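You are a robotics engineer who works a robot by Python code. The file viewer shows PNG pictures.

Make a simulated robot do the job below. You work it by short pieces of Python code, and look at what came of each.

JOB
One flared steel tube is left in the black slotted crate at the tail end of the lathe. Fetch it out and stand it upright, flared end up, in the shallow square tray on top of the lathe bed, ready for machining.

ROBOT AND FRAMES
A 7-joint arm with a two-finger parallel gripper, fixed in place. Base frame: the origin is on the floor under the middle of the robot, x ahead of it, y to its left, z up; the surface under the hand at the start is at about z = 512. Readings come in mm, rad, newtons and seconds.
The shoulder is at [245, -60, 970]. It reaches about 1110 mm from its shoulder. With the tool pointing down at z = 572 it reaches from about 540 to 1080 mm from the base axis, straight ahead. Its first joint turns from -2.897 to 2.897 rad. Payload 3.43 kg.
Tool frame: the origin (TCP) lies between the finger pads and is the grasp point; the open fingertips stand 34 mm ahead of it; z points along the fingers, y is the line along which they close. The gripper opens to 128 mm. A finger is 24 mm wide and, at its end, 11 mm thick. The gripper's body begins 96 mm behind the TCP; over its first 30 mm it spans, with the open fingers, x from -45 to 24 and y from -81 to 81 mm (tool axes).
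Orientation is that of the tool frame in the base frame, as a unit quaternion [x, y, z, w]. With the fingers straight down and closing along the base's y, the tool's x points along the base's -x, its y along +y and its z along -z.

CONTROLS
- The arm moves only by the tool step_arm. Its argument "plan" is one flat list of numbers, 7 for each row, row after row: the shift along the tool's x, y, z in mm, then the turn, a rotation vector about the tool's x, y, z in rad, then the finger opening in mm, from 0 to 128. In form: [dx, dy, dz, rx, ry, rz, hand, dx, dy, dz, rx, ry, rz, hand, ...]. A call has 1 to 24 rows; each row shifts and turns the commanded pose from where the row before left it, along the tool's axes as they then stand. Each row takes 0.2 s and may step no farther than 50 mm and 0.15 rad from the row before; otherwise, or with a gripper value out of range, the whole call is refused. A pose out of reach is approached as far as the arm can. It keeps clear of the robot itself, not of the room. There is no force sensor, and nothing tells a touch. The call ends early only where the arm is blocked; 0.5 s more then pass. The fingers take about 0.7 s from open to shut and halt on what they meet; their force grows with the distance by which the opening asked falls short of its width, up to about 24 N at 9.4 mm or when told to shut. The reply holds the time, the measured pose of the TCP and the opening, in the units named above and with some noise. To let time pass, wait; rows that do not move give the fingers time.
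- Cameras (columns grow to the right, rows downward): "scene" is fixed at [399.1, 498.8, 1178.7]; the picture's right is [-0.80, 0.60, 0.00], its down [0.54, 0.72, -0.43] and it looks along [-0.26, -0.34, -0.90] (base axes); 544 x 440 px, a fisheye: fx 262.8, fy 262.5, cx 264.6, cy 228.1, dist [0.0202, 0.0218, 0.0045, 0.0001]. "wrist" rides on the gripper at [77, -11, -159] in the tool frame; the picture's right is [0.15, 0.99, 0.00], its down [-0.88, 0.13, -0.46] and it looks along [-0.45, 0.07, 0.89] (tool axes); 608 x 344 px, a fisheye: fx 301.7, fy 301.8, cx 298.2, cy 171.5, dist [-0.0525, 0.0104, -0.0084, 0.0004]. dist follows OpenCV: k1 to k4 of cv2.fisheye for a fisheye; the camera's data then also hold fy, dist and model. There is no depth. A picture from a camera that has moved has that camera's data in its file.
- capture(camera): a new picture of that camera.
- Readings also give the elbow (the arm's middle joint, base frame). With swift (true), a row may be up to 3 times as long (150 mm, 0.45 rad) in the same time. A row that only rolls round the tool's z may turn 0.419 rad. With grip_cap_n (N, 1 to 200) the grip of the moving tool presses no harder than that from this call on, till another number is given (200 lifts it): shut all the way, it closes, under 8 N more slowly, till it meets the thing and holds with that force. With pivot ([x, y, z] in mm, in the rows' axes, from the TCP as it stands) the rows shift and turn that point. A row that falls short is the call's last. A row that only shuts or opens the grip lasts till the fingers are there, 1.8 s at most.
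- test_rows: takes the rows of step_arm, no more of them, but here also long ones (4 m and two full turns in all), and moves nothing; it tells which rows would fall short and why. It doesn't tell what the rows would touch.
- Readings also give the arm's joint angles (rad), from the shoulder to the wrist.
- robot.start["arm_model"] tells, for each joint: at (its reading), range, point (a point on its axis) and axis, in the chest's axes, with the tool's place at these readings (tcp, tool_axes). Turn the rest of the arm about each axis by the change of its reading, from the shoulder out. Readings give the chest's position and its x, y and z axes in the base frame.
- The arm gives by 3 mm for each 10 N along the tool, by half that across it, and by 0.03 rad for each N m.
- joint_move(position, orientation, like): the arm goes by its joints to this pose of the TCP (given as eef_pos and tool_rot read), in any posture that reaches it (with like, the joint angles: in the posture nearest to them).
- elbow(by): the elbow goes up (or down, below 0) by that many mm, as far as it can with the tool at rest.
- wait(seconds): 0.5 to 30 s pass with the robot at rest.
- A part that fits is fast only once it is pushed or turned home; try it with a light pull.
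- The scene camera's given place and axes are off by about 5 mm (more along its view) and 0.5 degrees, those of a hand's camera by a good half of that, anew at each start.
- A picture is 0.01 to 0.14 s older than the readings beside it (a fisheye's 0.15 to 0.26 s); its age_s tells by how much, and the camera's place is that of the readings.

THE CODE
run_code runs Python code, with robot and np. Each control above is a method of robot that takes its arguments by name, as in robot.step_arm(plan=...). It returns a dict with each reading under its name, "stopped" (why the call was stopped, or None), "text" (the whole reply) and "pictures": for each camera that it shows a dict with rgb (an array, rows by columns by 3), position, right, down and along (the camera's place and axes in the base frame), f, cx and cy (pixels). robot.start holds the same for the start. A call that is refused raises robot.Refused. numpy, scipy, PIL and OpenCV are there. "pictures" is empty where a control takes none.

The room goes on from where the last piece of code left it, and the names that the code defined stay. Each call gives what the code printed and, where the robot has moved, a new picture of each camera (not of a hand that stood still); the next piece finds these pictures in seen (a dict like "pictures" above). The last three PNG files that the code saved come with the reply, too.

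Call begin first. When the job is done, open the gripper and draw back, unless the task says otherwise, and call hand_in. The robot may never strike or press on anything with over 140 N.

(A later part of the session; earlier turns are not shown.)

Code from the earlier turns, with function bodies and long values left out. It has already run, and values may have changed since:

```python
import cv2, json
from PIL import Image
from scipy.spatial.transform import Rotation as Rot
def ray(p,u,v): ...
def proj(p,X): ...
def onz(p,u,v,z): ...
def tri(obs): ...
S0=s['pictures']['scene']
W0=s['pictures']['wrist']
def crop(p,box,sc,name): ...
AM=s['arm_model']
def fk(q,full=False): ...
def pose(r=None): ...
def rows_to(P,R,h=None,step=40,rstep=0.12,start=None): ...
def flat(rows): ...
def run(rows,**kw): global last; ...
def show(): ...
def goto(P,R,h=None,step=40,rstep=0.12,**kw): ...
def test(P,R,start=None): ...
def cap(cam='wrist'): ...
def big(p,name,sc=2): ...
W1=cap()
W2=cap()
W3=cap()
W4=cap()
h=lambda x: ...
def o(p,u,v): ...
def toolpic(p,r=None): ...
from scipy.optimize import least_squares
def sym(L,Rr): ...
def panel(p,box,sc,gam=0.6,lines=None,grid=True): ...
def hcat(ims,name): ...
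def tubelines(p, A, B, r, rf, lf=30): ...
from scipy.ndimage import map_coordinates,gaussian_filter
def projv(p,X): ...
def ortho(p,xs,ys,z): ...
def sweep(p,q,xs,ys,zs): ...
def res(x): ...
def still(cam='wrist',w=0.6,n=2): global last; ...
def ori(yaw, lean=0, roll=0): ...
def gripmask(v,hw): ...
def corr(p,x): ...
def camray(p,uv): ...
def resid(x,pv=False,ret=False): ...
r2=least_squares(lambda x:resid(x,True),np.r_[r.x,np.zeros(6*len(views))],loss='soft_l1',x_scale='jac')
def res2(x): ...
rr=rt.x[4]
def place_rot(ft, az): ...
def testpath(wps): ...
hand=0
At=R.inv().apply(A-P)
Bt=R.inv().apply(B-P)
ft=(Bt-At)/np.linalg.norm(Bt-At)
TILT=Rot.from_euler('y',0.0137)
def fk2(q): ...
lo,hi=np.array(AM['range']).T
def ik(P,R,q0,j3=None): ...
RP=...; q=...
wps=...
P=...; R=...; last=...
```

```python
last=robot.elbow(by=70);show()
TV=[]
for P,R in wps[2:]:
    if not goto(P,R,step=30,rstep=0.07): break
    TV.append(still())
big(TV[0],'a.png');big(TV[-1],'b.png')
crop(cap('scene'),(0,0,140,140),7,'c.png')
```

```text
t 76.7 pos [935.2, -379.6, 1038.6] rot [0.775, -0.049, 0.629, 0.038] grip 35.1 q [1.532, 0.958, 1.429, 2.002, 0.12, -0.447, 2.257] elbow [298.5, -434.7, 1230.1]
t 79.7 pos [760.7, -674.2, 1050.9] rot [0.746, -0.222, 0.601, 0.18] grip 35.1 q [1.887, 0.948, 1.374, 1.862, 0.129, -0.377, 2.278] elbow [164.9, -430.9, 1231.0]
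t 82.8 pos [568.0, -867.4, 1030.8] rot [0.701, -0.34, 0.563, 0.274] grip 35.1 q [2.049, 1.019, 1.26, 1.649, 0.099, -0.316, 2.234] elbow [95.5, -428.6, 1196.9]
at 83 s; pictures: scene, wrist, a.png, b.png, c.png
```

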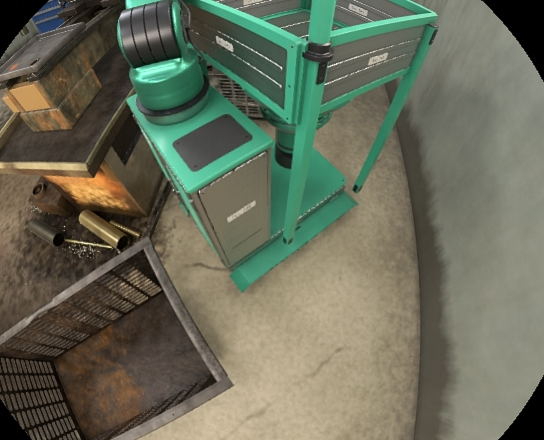

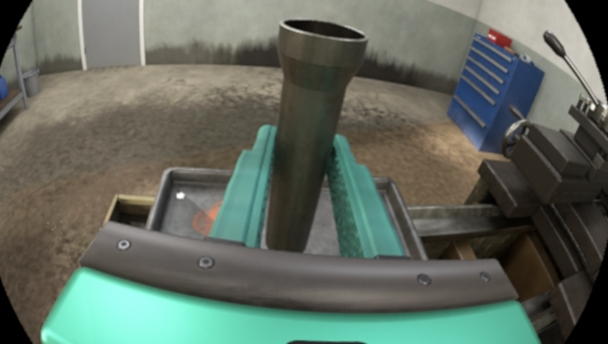

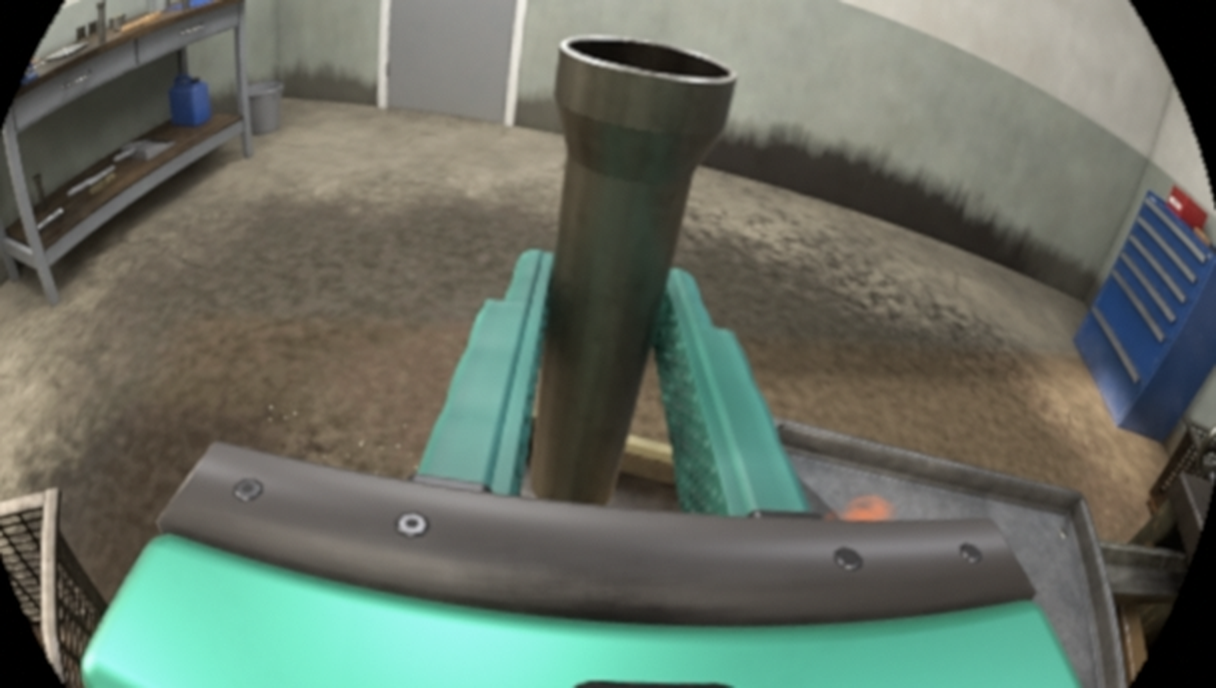

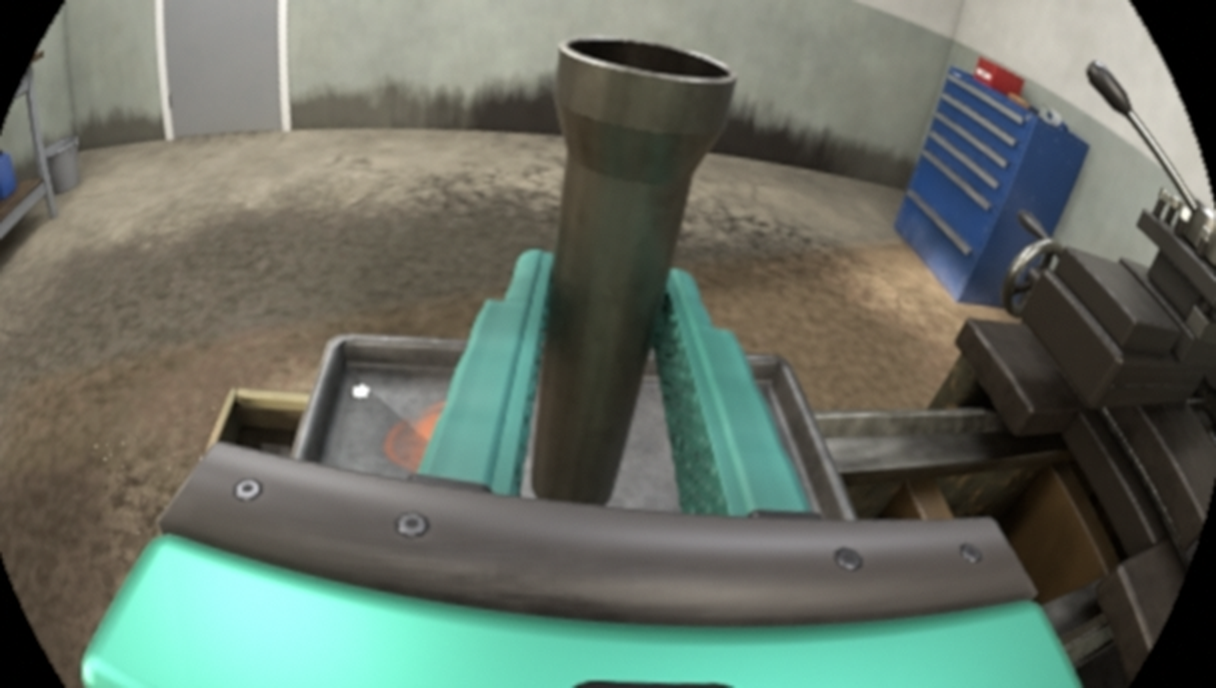

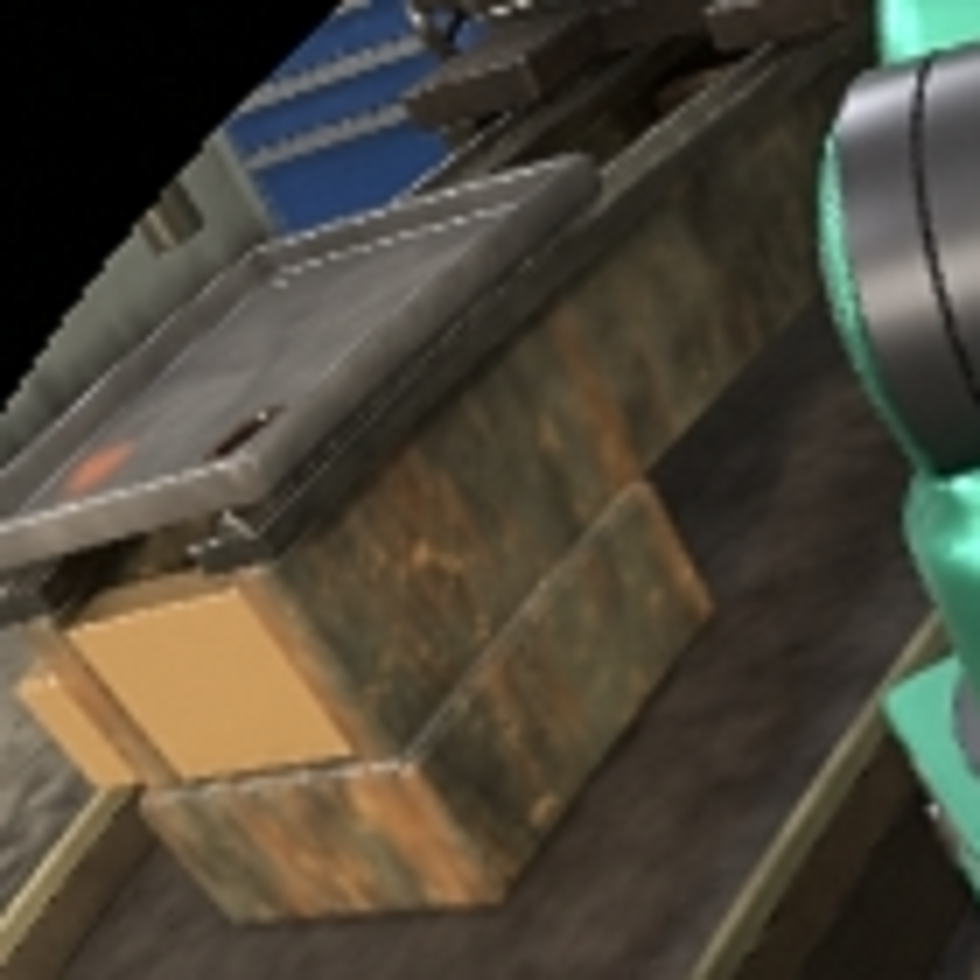

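```python
HE=r2.x[:6]
c_=lambda p:corr(p,HE)
print('far right screw',tri([o(c_(W1),671,499),o(c_(W2),665,433),o(c_(W3),668,434),o(c_(TV[-1]),361,391)]))
print('far left screw',tri([o(c_(W0),16,274),o(c_(W2),346,457),o(c_(W3),349,458),o(c_(TV[0]),1063,535)]))
print('near right',tri([o(c_(W1),651,248),o(c_(W2),636,121),o(c_(W3),642,121),o(c_(W4),847,293)]))
print('near left',tri([o(c_(W0),88,100),o(c_(W1),304,296),o(c_(W2),258,192),o(c_(W3),261,192),o(c_(W4),442,337)]))
# verticals: door frame
for p,a,b in [(TV[-1],(160,5),(169,135)),(TV[-1],(282,5),(287,128)),(TV[0],(383,5),(383,105)),(TV[0],(520,5),(511,122))]:
    n=np.cross(ray(c_(p),h(a[0]),h(a[1])),ray(c_(p),h(b[0]),h(b[1])));n/=np.linalg.norm(n);print(n)
RP=place_rot(ft,-52)
foot=np.array([575,-885,852.])
PP_=foot-RP.apply(At);print(PP_)
goto(PP_,RP,step=15)
v=still();TV.append(v);big(v,'a.png');P,R=pose();print('foot',P+R.apply(At),'axis',R.apply(ft))
sc=still('scene',0)
hcat([panel(sc,(0,0,90,80),10,lines=tubelines(sc,P+R.apply(At),P+R.apply(Bt),rr,23))],'b.png')
```

```text
far right screw (array([ 783.72 , -894.997,  823.826]), [array([ 0., -0.]), array([-1. ,  0.8]), array([0.5, 0.1]), array([-0.8,  0.9])])
far left screw (array([  565.408, -1100.784,   830.78 ]), [array([0.4, 1.1]), array([-1.3,  0.1]), array([-0.9, -0.4]), array([-0.7,  0.1])])
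near right (array([ 595.619, -706.726,  830.535]), [array([ 0.4, -0.3]), array([-0.8,  0.9]), array([-0.2, -0.1]), array([ 0.6, -0.5])])
near left (array([ 382.671, -919.108,  830.539]), [array([ 0.3, -0. ]), array([ 0.4, -0.1]), array([-0.8,  0.9]), array([-0.6,  0. ]), array([ 0.9, -0.6])])
[0.174 0.985 0.01 ]
[ 0.37   0.929 -0.011]
[ 0.216  0.976 -0.026]
[ 0.427  0.904 -0.024]
[ 563.089 -869.755  946.894]
t 85.1 pos [565.9, -869.8, 945.3] rot [0.696, -0.345, 0.566, 0.275] grip 35.1 q [2.037, 1.143, 1.187, 1.686, 0.0, -0.419, 2.122] elbow [89.7, -454.5, 1146.1]
foot [ 578.101 -884.744  850.621] axis [-0.006 -0.004  1.   ]
at 86 s; pictures: scene, wrist, a.png, b.png
```

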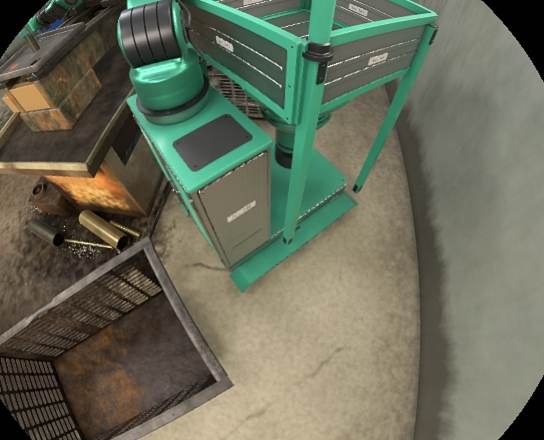

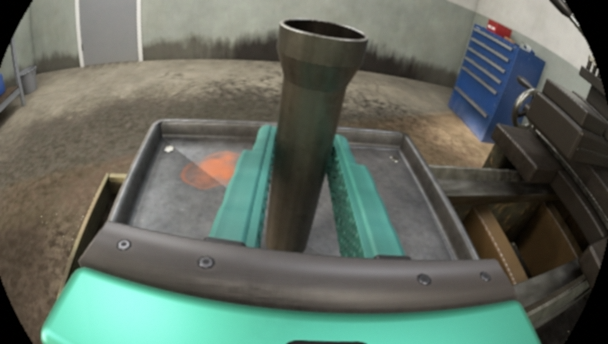

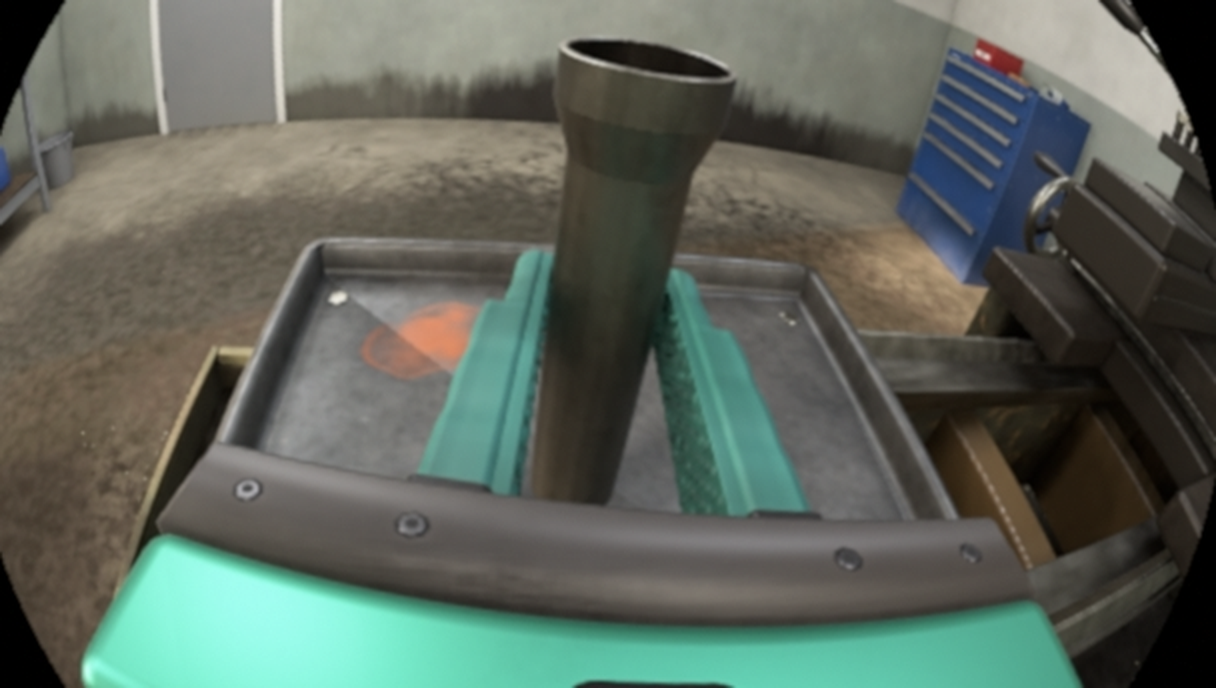

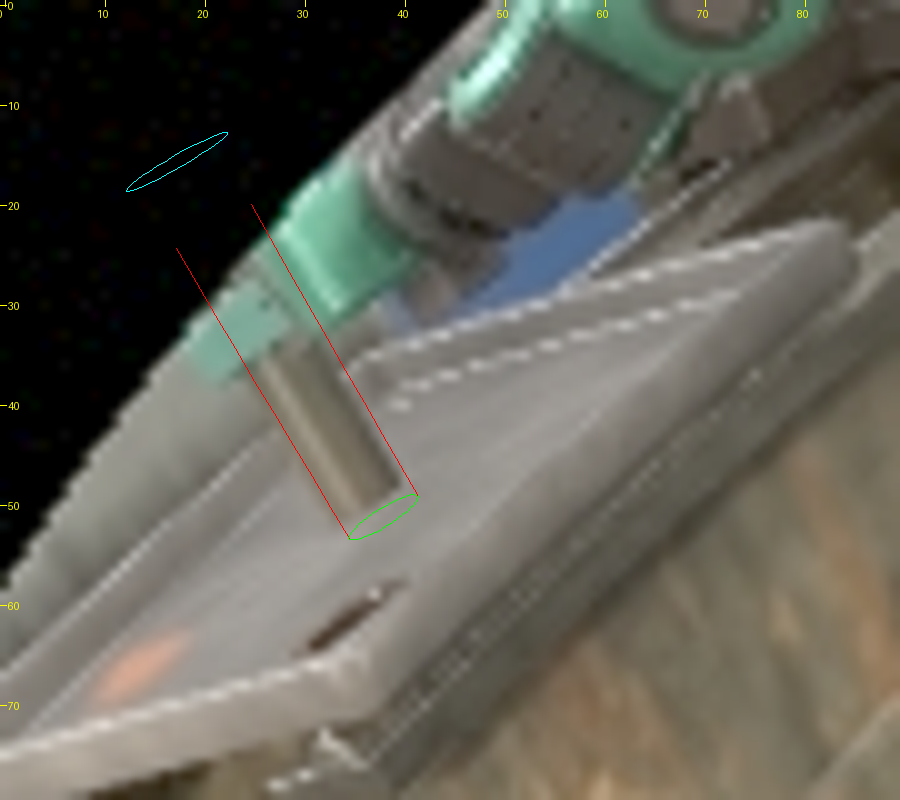

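```python
def gray(p): return p['rgb'].astype(np.float32).mean(-1)
def shift(a,b,box):
    x0,y0,x1,y1=box;T=gray(a)[y0:y1,x0:x1];I=gray(b)
    Wm=np.array([[1,0,x0],[0,1,y0]],np.float32)
    c=cv2.matchTemplate(I[max(y0-14,0):y1+14,x0-14:x1+14],T,cv2.TM_CCOEFF_NORMED);j,k=np.unravel_index(c.argmax(),c.shape)
    Wm[0,2]=x0-14+k;Wm[1,2]=max(y0-14,0)+j
    try: _,Wm=cv2.findTransformECC(T,I,Wm,cv2.MOTION_TRANSLATION,(3,50,1e-5),None,3)
    except Exception as e: pass
    return np.round([Wm[0,2]-x0,Wm[1,2]-y0],2)
ref=TV[-1];prev=ref
def down(d):
    global prev
    P,R=pose();n=max(1,int(np.ceil(abs(d)/3)))
    run([list(R.inv().apply([0,0,-d/n]))+[0,0,0,hand]]*n)
    v=still(w=0.5);P,R=pose()
    fl=shift(ref,v,(285,14,362,48))
    print('foot',np.round(P+R.apply(At),1),'ax',R.apply(ft)[:2],'cam z',v['position'][2],'flare',fl,'tray',shift(prev,v,(150,112,225,190)),'far',shift(prev,v,(70,20,200,75)),'grip',last['grip_width'])
    prev=v;return fl
down(9)
for i in range(3): 
    fl=down(2)
    if np.abs(fl).max()>0.5: break
```

```text
foot [ 577.6 -883.3  840.9] ax [-0.006 -0.004] cam z 1045.4 flare [0.06 0.01] tray [-0.61 -5.72] far [-0.05 -0.78] grip 35.1
foot [ 576.4 -884.6  840.1] ax [-0.006 -0.004] cam z 1043.1 flare [0.05 0.01] tray [-0.51 -1.37] far [-0.06 -0.17] grip 35.1
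foot [ 576.2 -883.3  836.9] ax [-0.006 -0.004] cam z 1040.9 flare [0.06 0.01] tray [ 0.28 -1.6 ] far [ 0.04 -0.2 ] grip 35.1
foot [ 576.2 -885.   836.8] ax [-0.006 -0.004] cam z 1039.6 flare [ 0.03 -0.  ] tray [-0.65 -0.86] far [-0.06 -0.14] grip 35.1
at 91 s; pictures: scene, wrist
```

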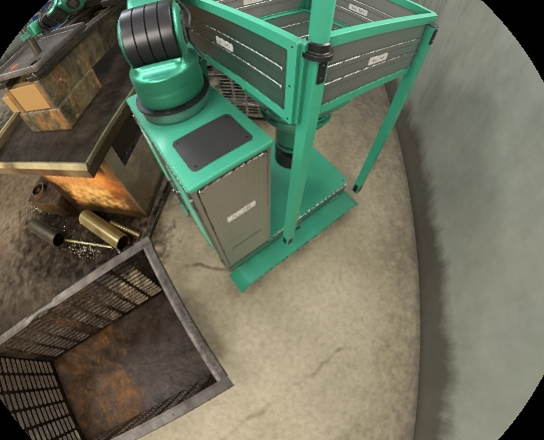

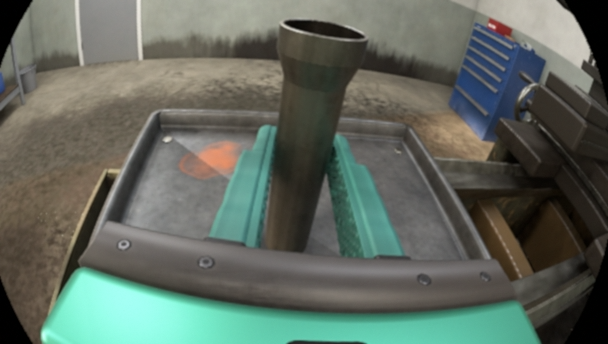

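```python
slow=0
for i in range(7):
    pv=prev
    fl=down(1.5)
    ts=shift(pv,prev,(150,112,225,190))
    slow=slow+1 if ts[1]>-0.45 else 0
    if np.abs(fl).max()>0.3 or slow>=2: break
```

```text
foot [ 578.4 -883.4  834.1] ax [-0.006 -0.003] cam z 1037.6 flare [0.06 0.01] tray [ 0.38 -1.04] far [ 0.04 -0.13] grip 35.1
foot [ 577.9 -883.4  833.6] ax [-0.007 -0.001] cam z 1036.3 flare [0.06 0.01] tray [-0.37 -0.41] far [-0.33  0.14] grip 35.1
foot [ 577.8 -883.2  833.5] ax [-0.007 -0.001] cam z 1036.5 flare [0. 0.] tray [0.23 0.23] far [0.05 0.58] grip 35.1
at 93 s; pictures: scene, wrist
```

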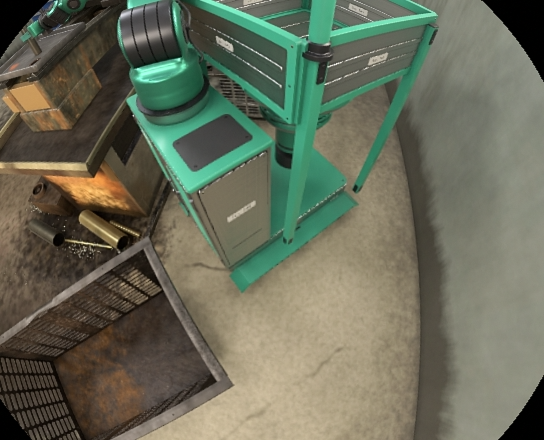

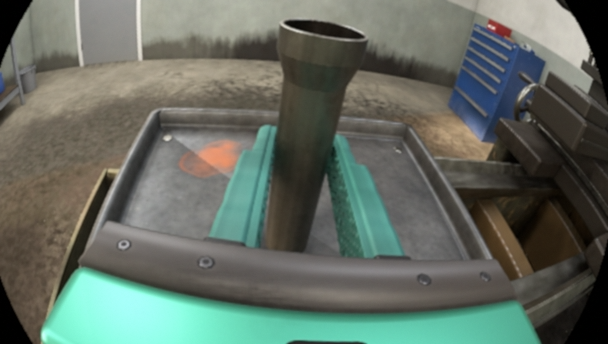

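```python
down(1.5)
sc=still('scene',0,n=4);P,R=pose()
hcat([panel(sc,(0,10,70,80),12,gam=0.9),panel(prev,(230,160,400,270),4)],'b.png')
```

```text
foot [ 577.6 -883.3  833.5] ax [-0.006  0.002] cam z 1036.2 flare [ 0.04 -0.  ] tray [0.   0.09] far [-0.08  0.28] grip 35.1
at 94 s; pictures: scene, wrist, b.png
```

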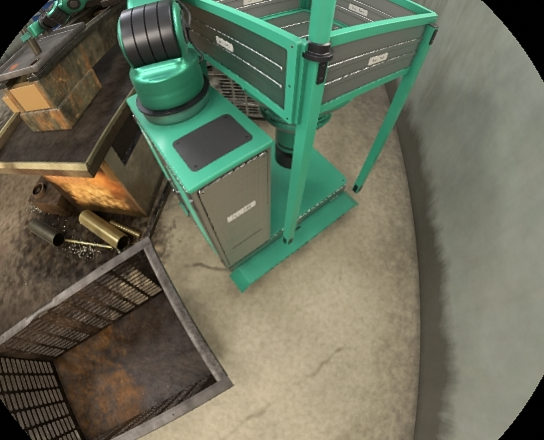

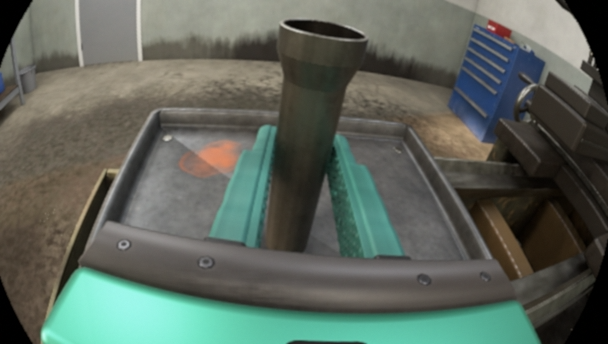

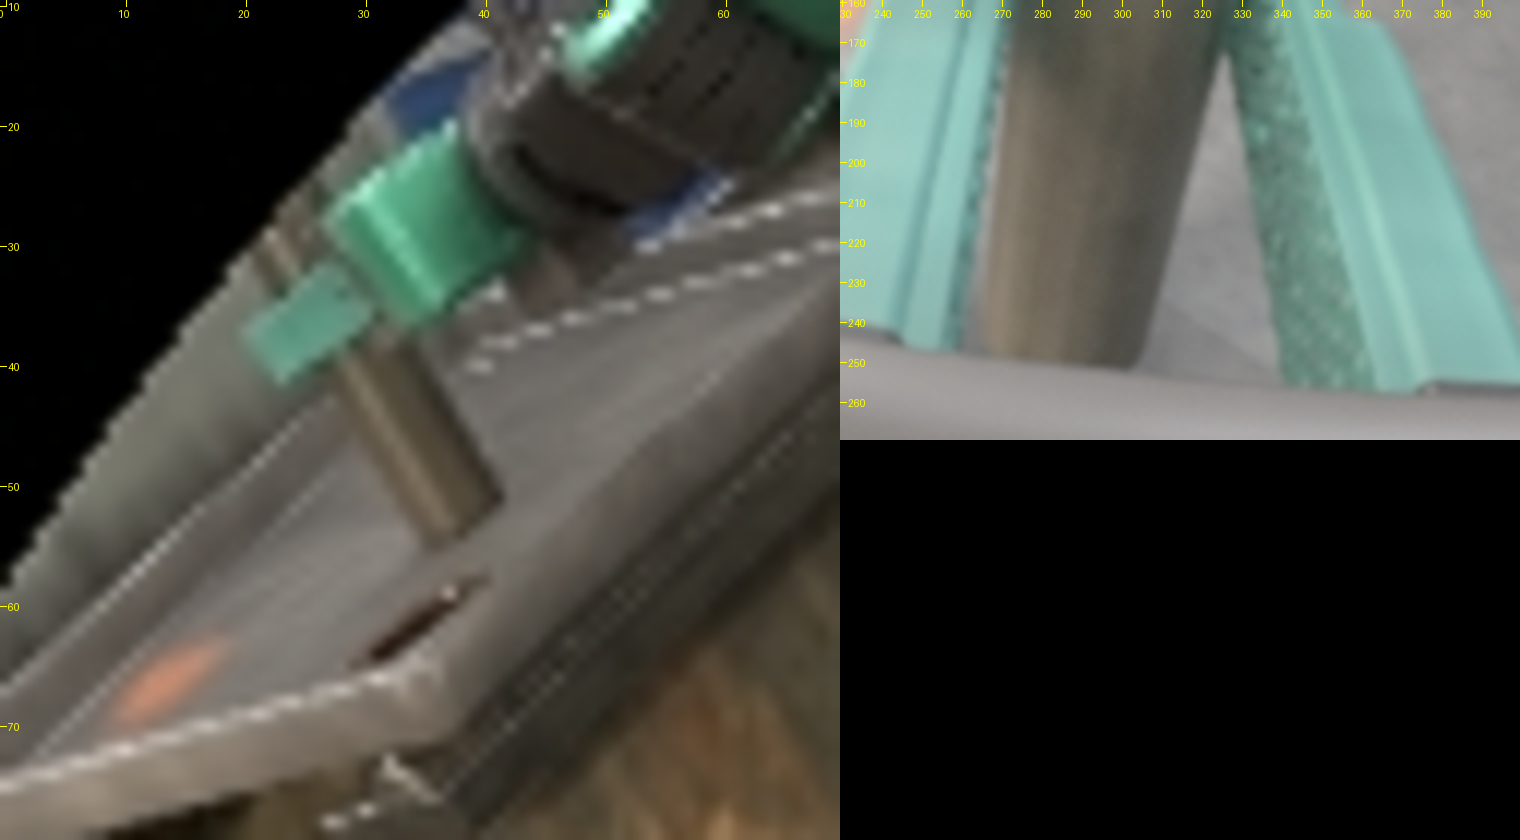

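```python
down(-2)
for hnd in (30,34,39,46):
    hand=hnd
    run([[0,0,0,0,0,0,hand]]*2)
    down(0)
big(prev,'a.png')
```

```text
foot [ 577.9 -883.4  833.6] ax [-0.006  0.   ] cam z 1036.8 flare [ 0.05 -0.01] tray [-0.12 -0.25] far [-0.12 -0.83] grip 35.1
foot [ 577.7 -883.3  833.5] ax [-0.004  0.001] cam z 1037.3 flare [ 0.03 -0.02] tray [ 0.03 -0.  ] far [-0.13  0.23] grip 35.0
foot [ 578.1 -883.8  833.4] ax [-0.007  0.007] cam z 1036.6 flare [ 0.3 -0.3] tray [-0.05  0.15] far [-0.13  0.54] grip 35.5
foot [ 577.1 -885.3  831.8] ax [-0.004 -0.001] cam z 1034.8 flare [-0.48 -3.6 ] tray [-0.38 -1.94] far [ 0.29 -1.94] grip 38.6
foot [ 576.4 -884.3  830.5] ax [-0.    -0.004] cam z 1034.5 flare [-0.73 -5.18] tray [-0.4  -0.68] far [-0.06 -0.38] grip 45.5
at 102 s; pictures: scene, wrist, a.png
```

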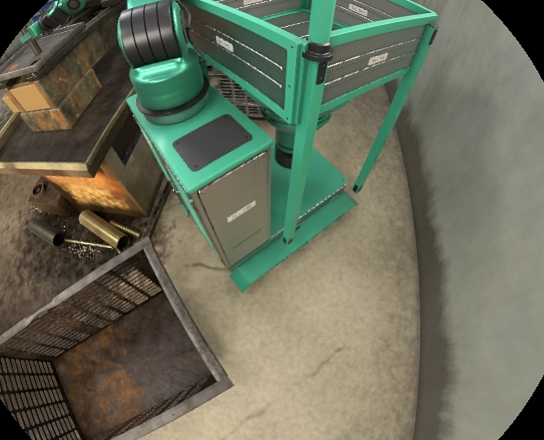

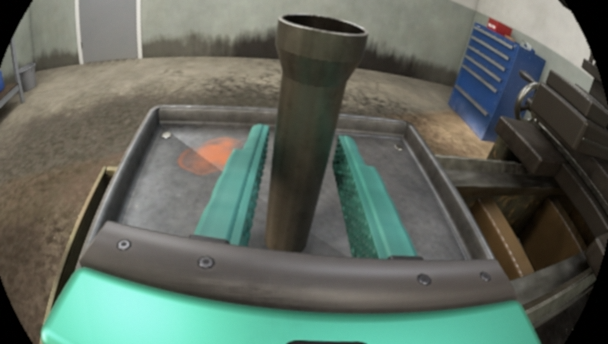

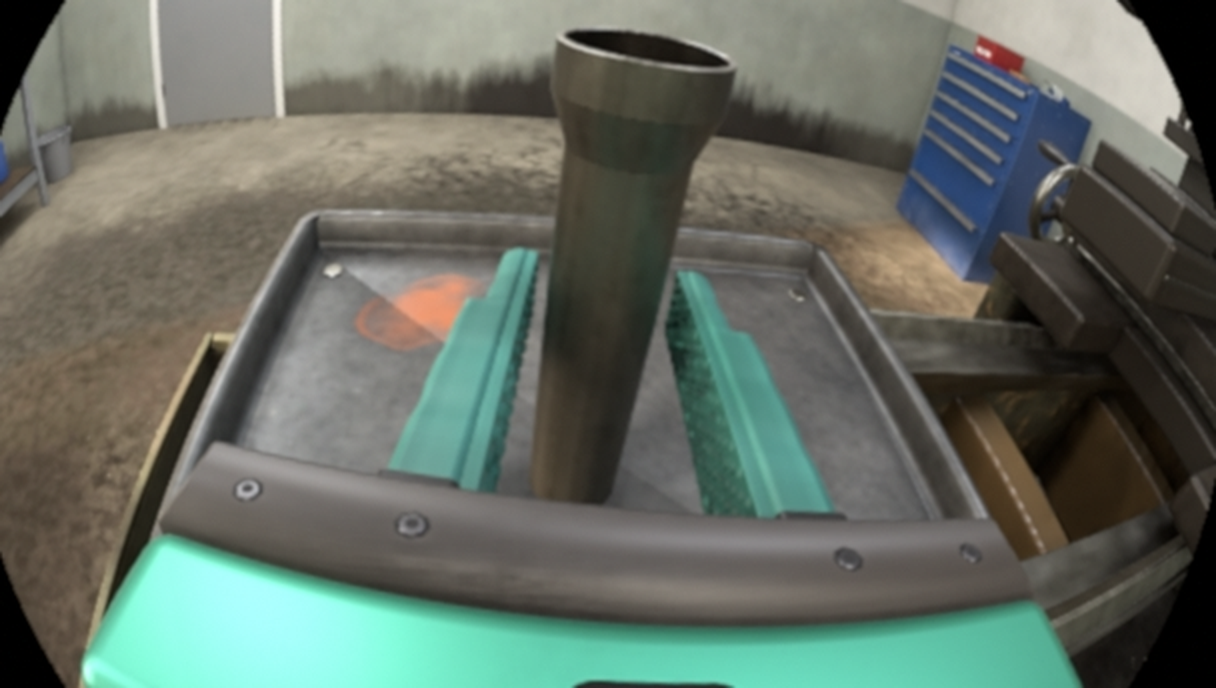

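```python
hand=100
run([[0,0,0,0,0,0,70],[0,0,0,0,0,0,100],[0,0,0,0,0,0,100],[0,0,0,0,0,0,100]]);show()
run([[0,0,-15,0,0,0,100]]*6);show()
E1=still(w=1.0);big(E1,'a.png')
```

```text
t 103.6 pos [564.6, -869.0, 925.8] rot [0.699, -0.344, 0.563, 0.276] grip 99.6 q [2.028, 1.166, 1.162, 1.686, -0.023, -0.435, 2.094] elbow [94.2, -461.1, 1132.1]
t 105.2 pos [510.8, -800.3, 945.8] rot [0.698, -0.344, 0.564, 0.277] grip 99.6 q [2.189, 1.037, 1.155, 1.941, -0.098, -0.508, 2.136] elbow [40.4, -408.2, 1187.4]
at 106 s; pictures: scene, wrist, a.png
```

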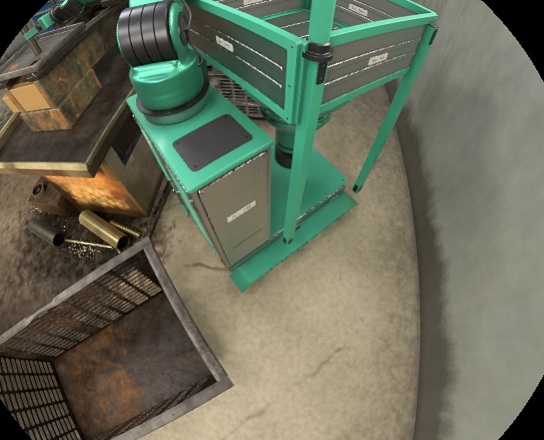

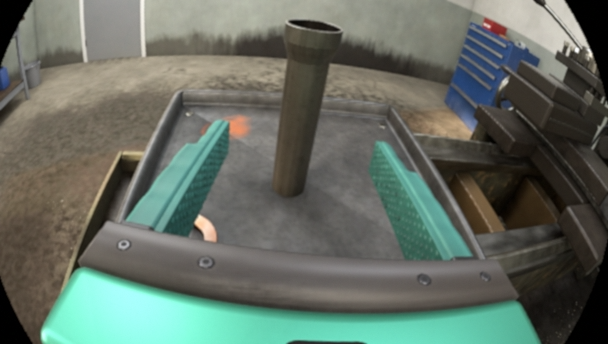

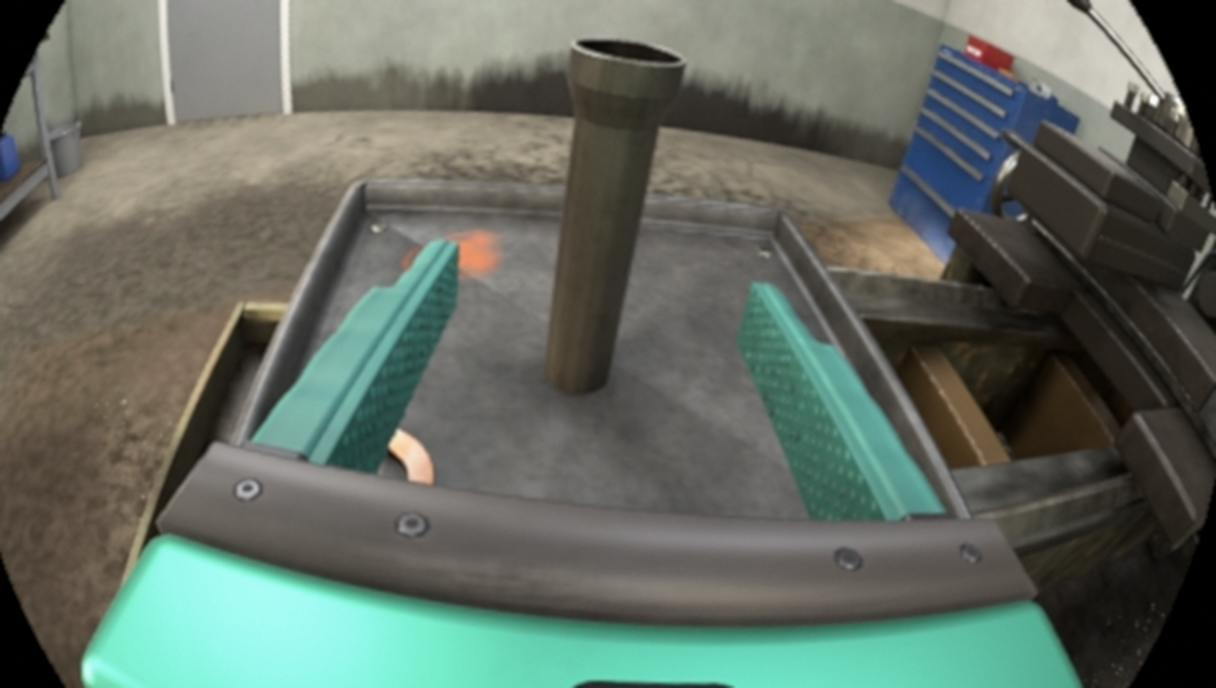

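```python
hand=128
P,R=pose();Pn=[500,-690,1050]
r=robot.test_rows(plan=flat(rows_to(Pn,R,step=25)));print(r['text'])
if 'every row is in reach' in r['text']: goto(Pn,R,step=25)
E2=still(w=1);E3=still(w=5);show()
print('change in 5 s',np.abs(gray(E2)-gray(E3))[30:200,300:420].mean())
big(E3,'a.png')
sc=still('scene',0,n=4)
hcat([panel(sc,(0,0,110,100),6,gam=0.9),panel(S0,(0,0,110,100),6,gam=0.9)],'b.png')
d=np.abs(gaussian_filter(gray(sc),1)-gaussian_filter(gray(S0),1));Image.fromarray(np.clip(d*5,0,255).astype(np.uint8)).resize((1088,880)).save('c.png')
```

```text
every row is in reach
t 108.0 pos [498.6, -689.3, 1049.6] rot [0.697, -0.343, 0.566, 0.277] grip 127.7 q [2.412, 0.717, 1.358, 2.206, -0.031, -0.531, 2.417] elbow [43.8, -296.0, 1306.4]
t 114.0 pos [498.8, -689.6, 1049.4] rot [0.697, -0.343, 0.566, 0.277] grip 127.7 q [2.41, 0.719, 1.358, 2.204, -0.033, -0.531, 2.414] elbow [42.8, -293.5, 1308.4]
change in 5 s 0.67176473
at 114 s; pictures: scene, wrist, a.png, b.png, c.png
```

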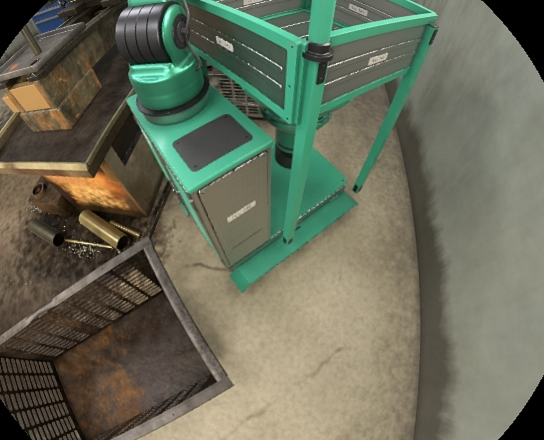

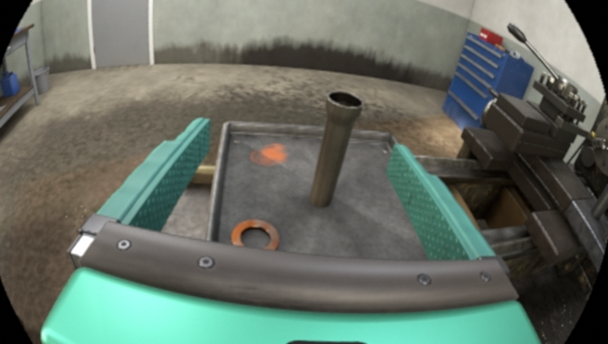

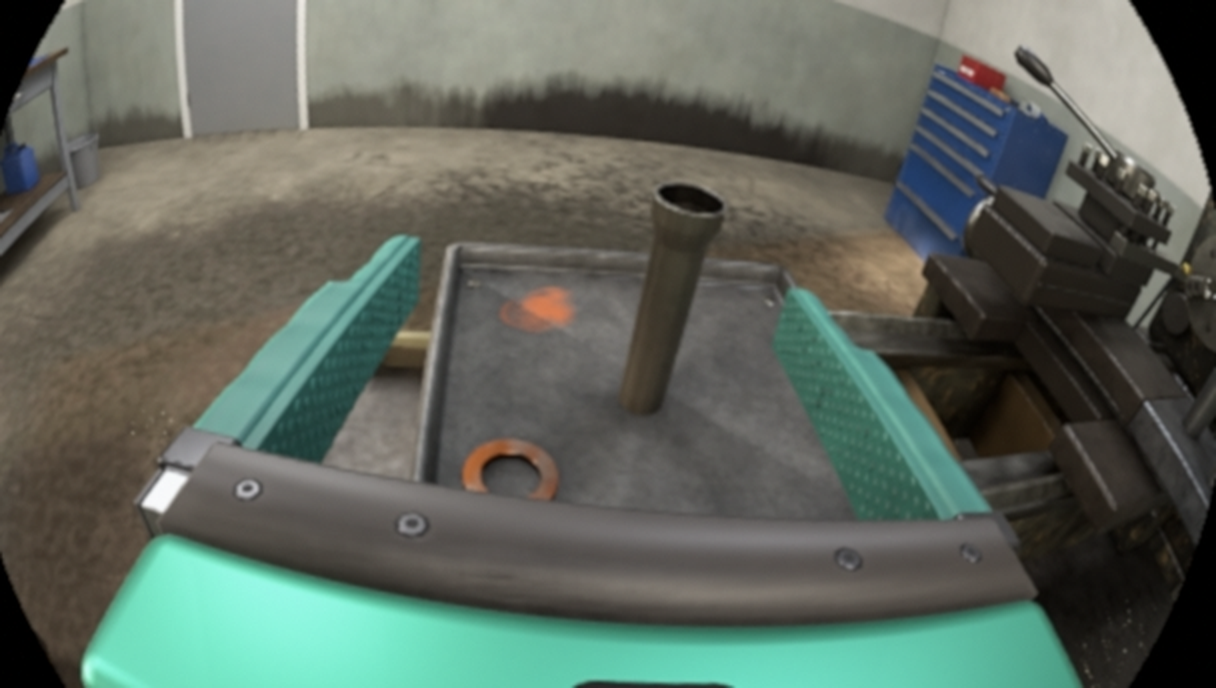

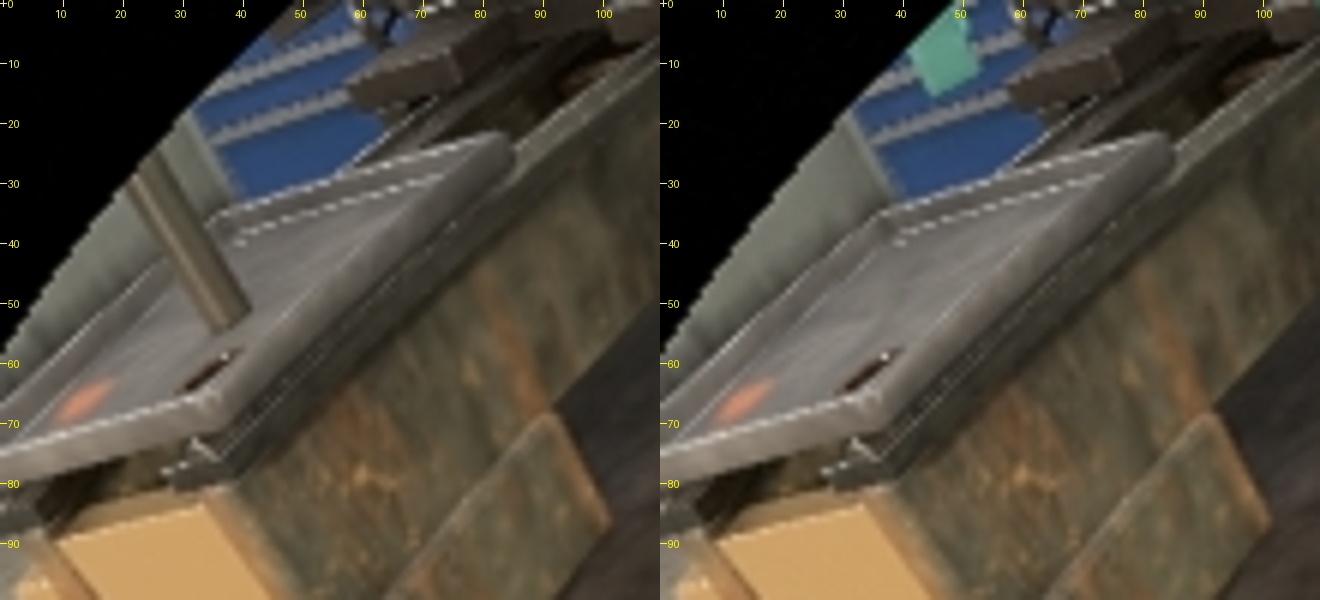

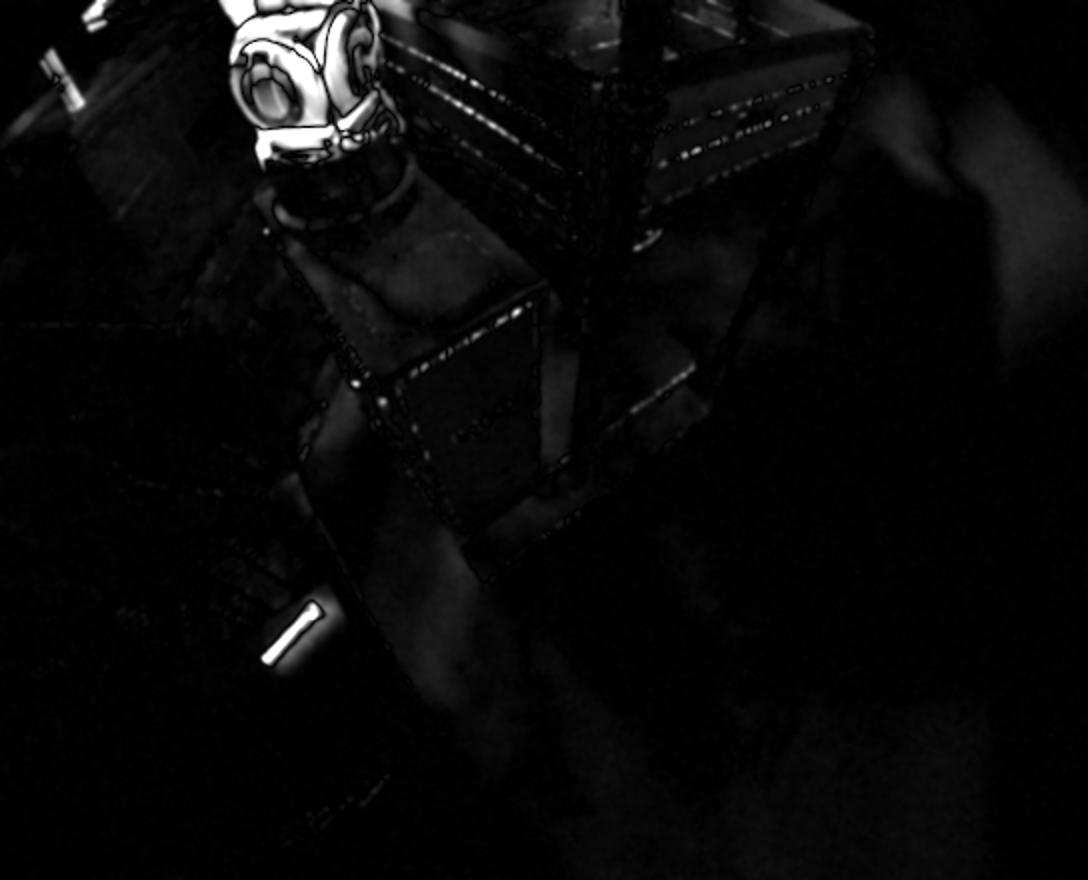

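Request:
hand_in()

```text
Handed in.
```

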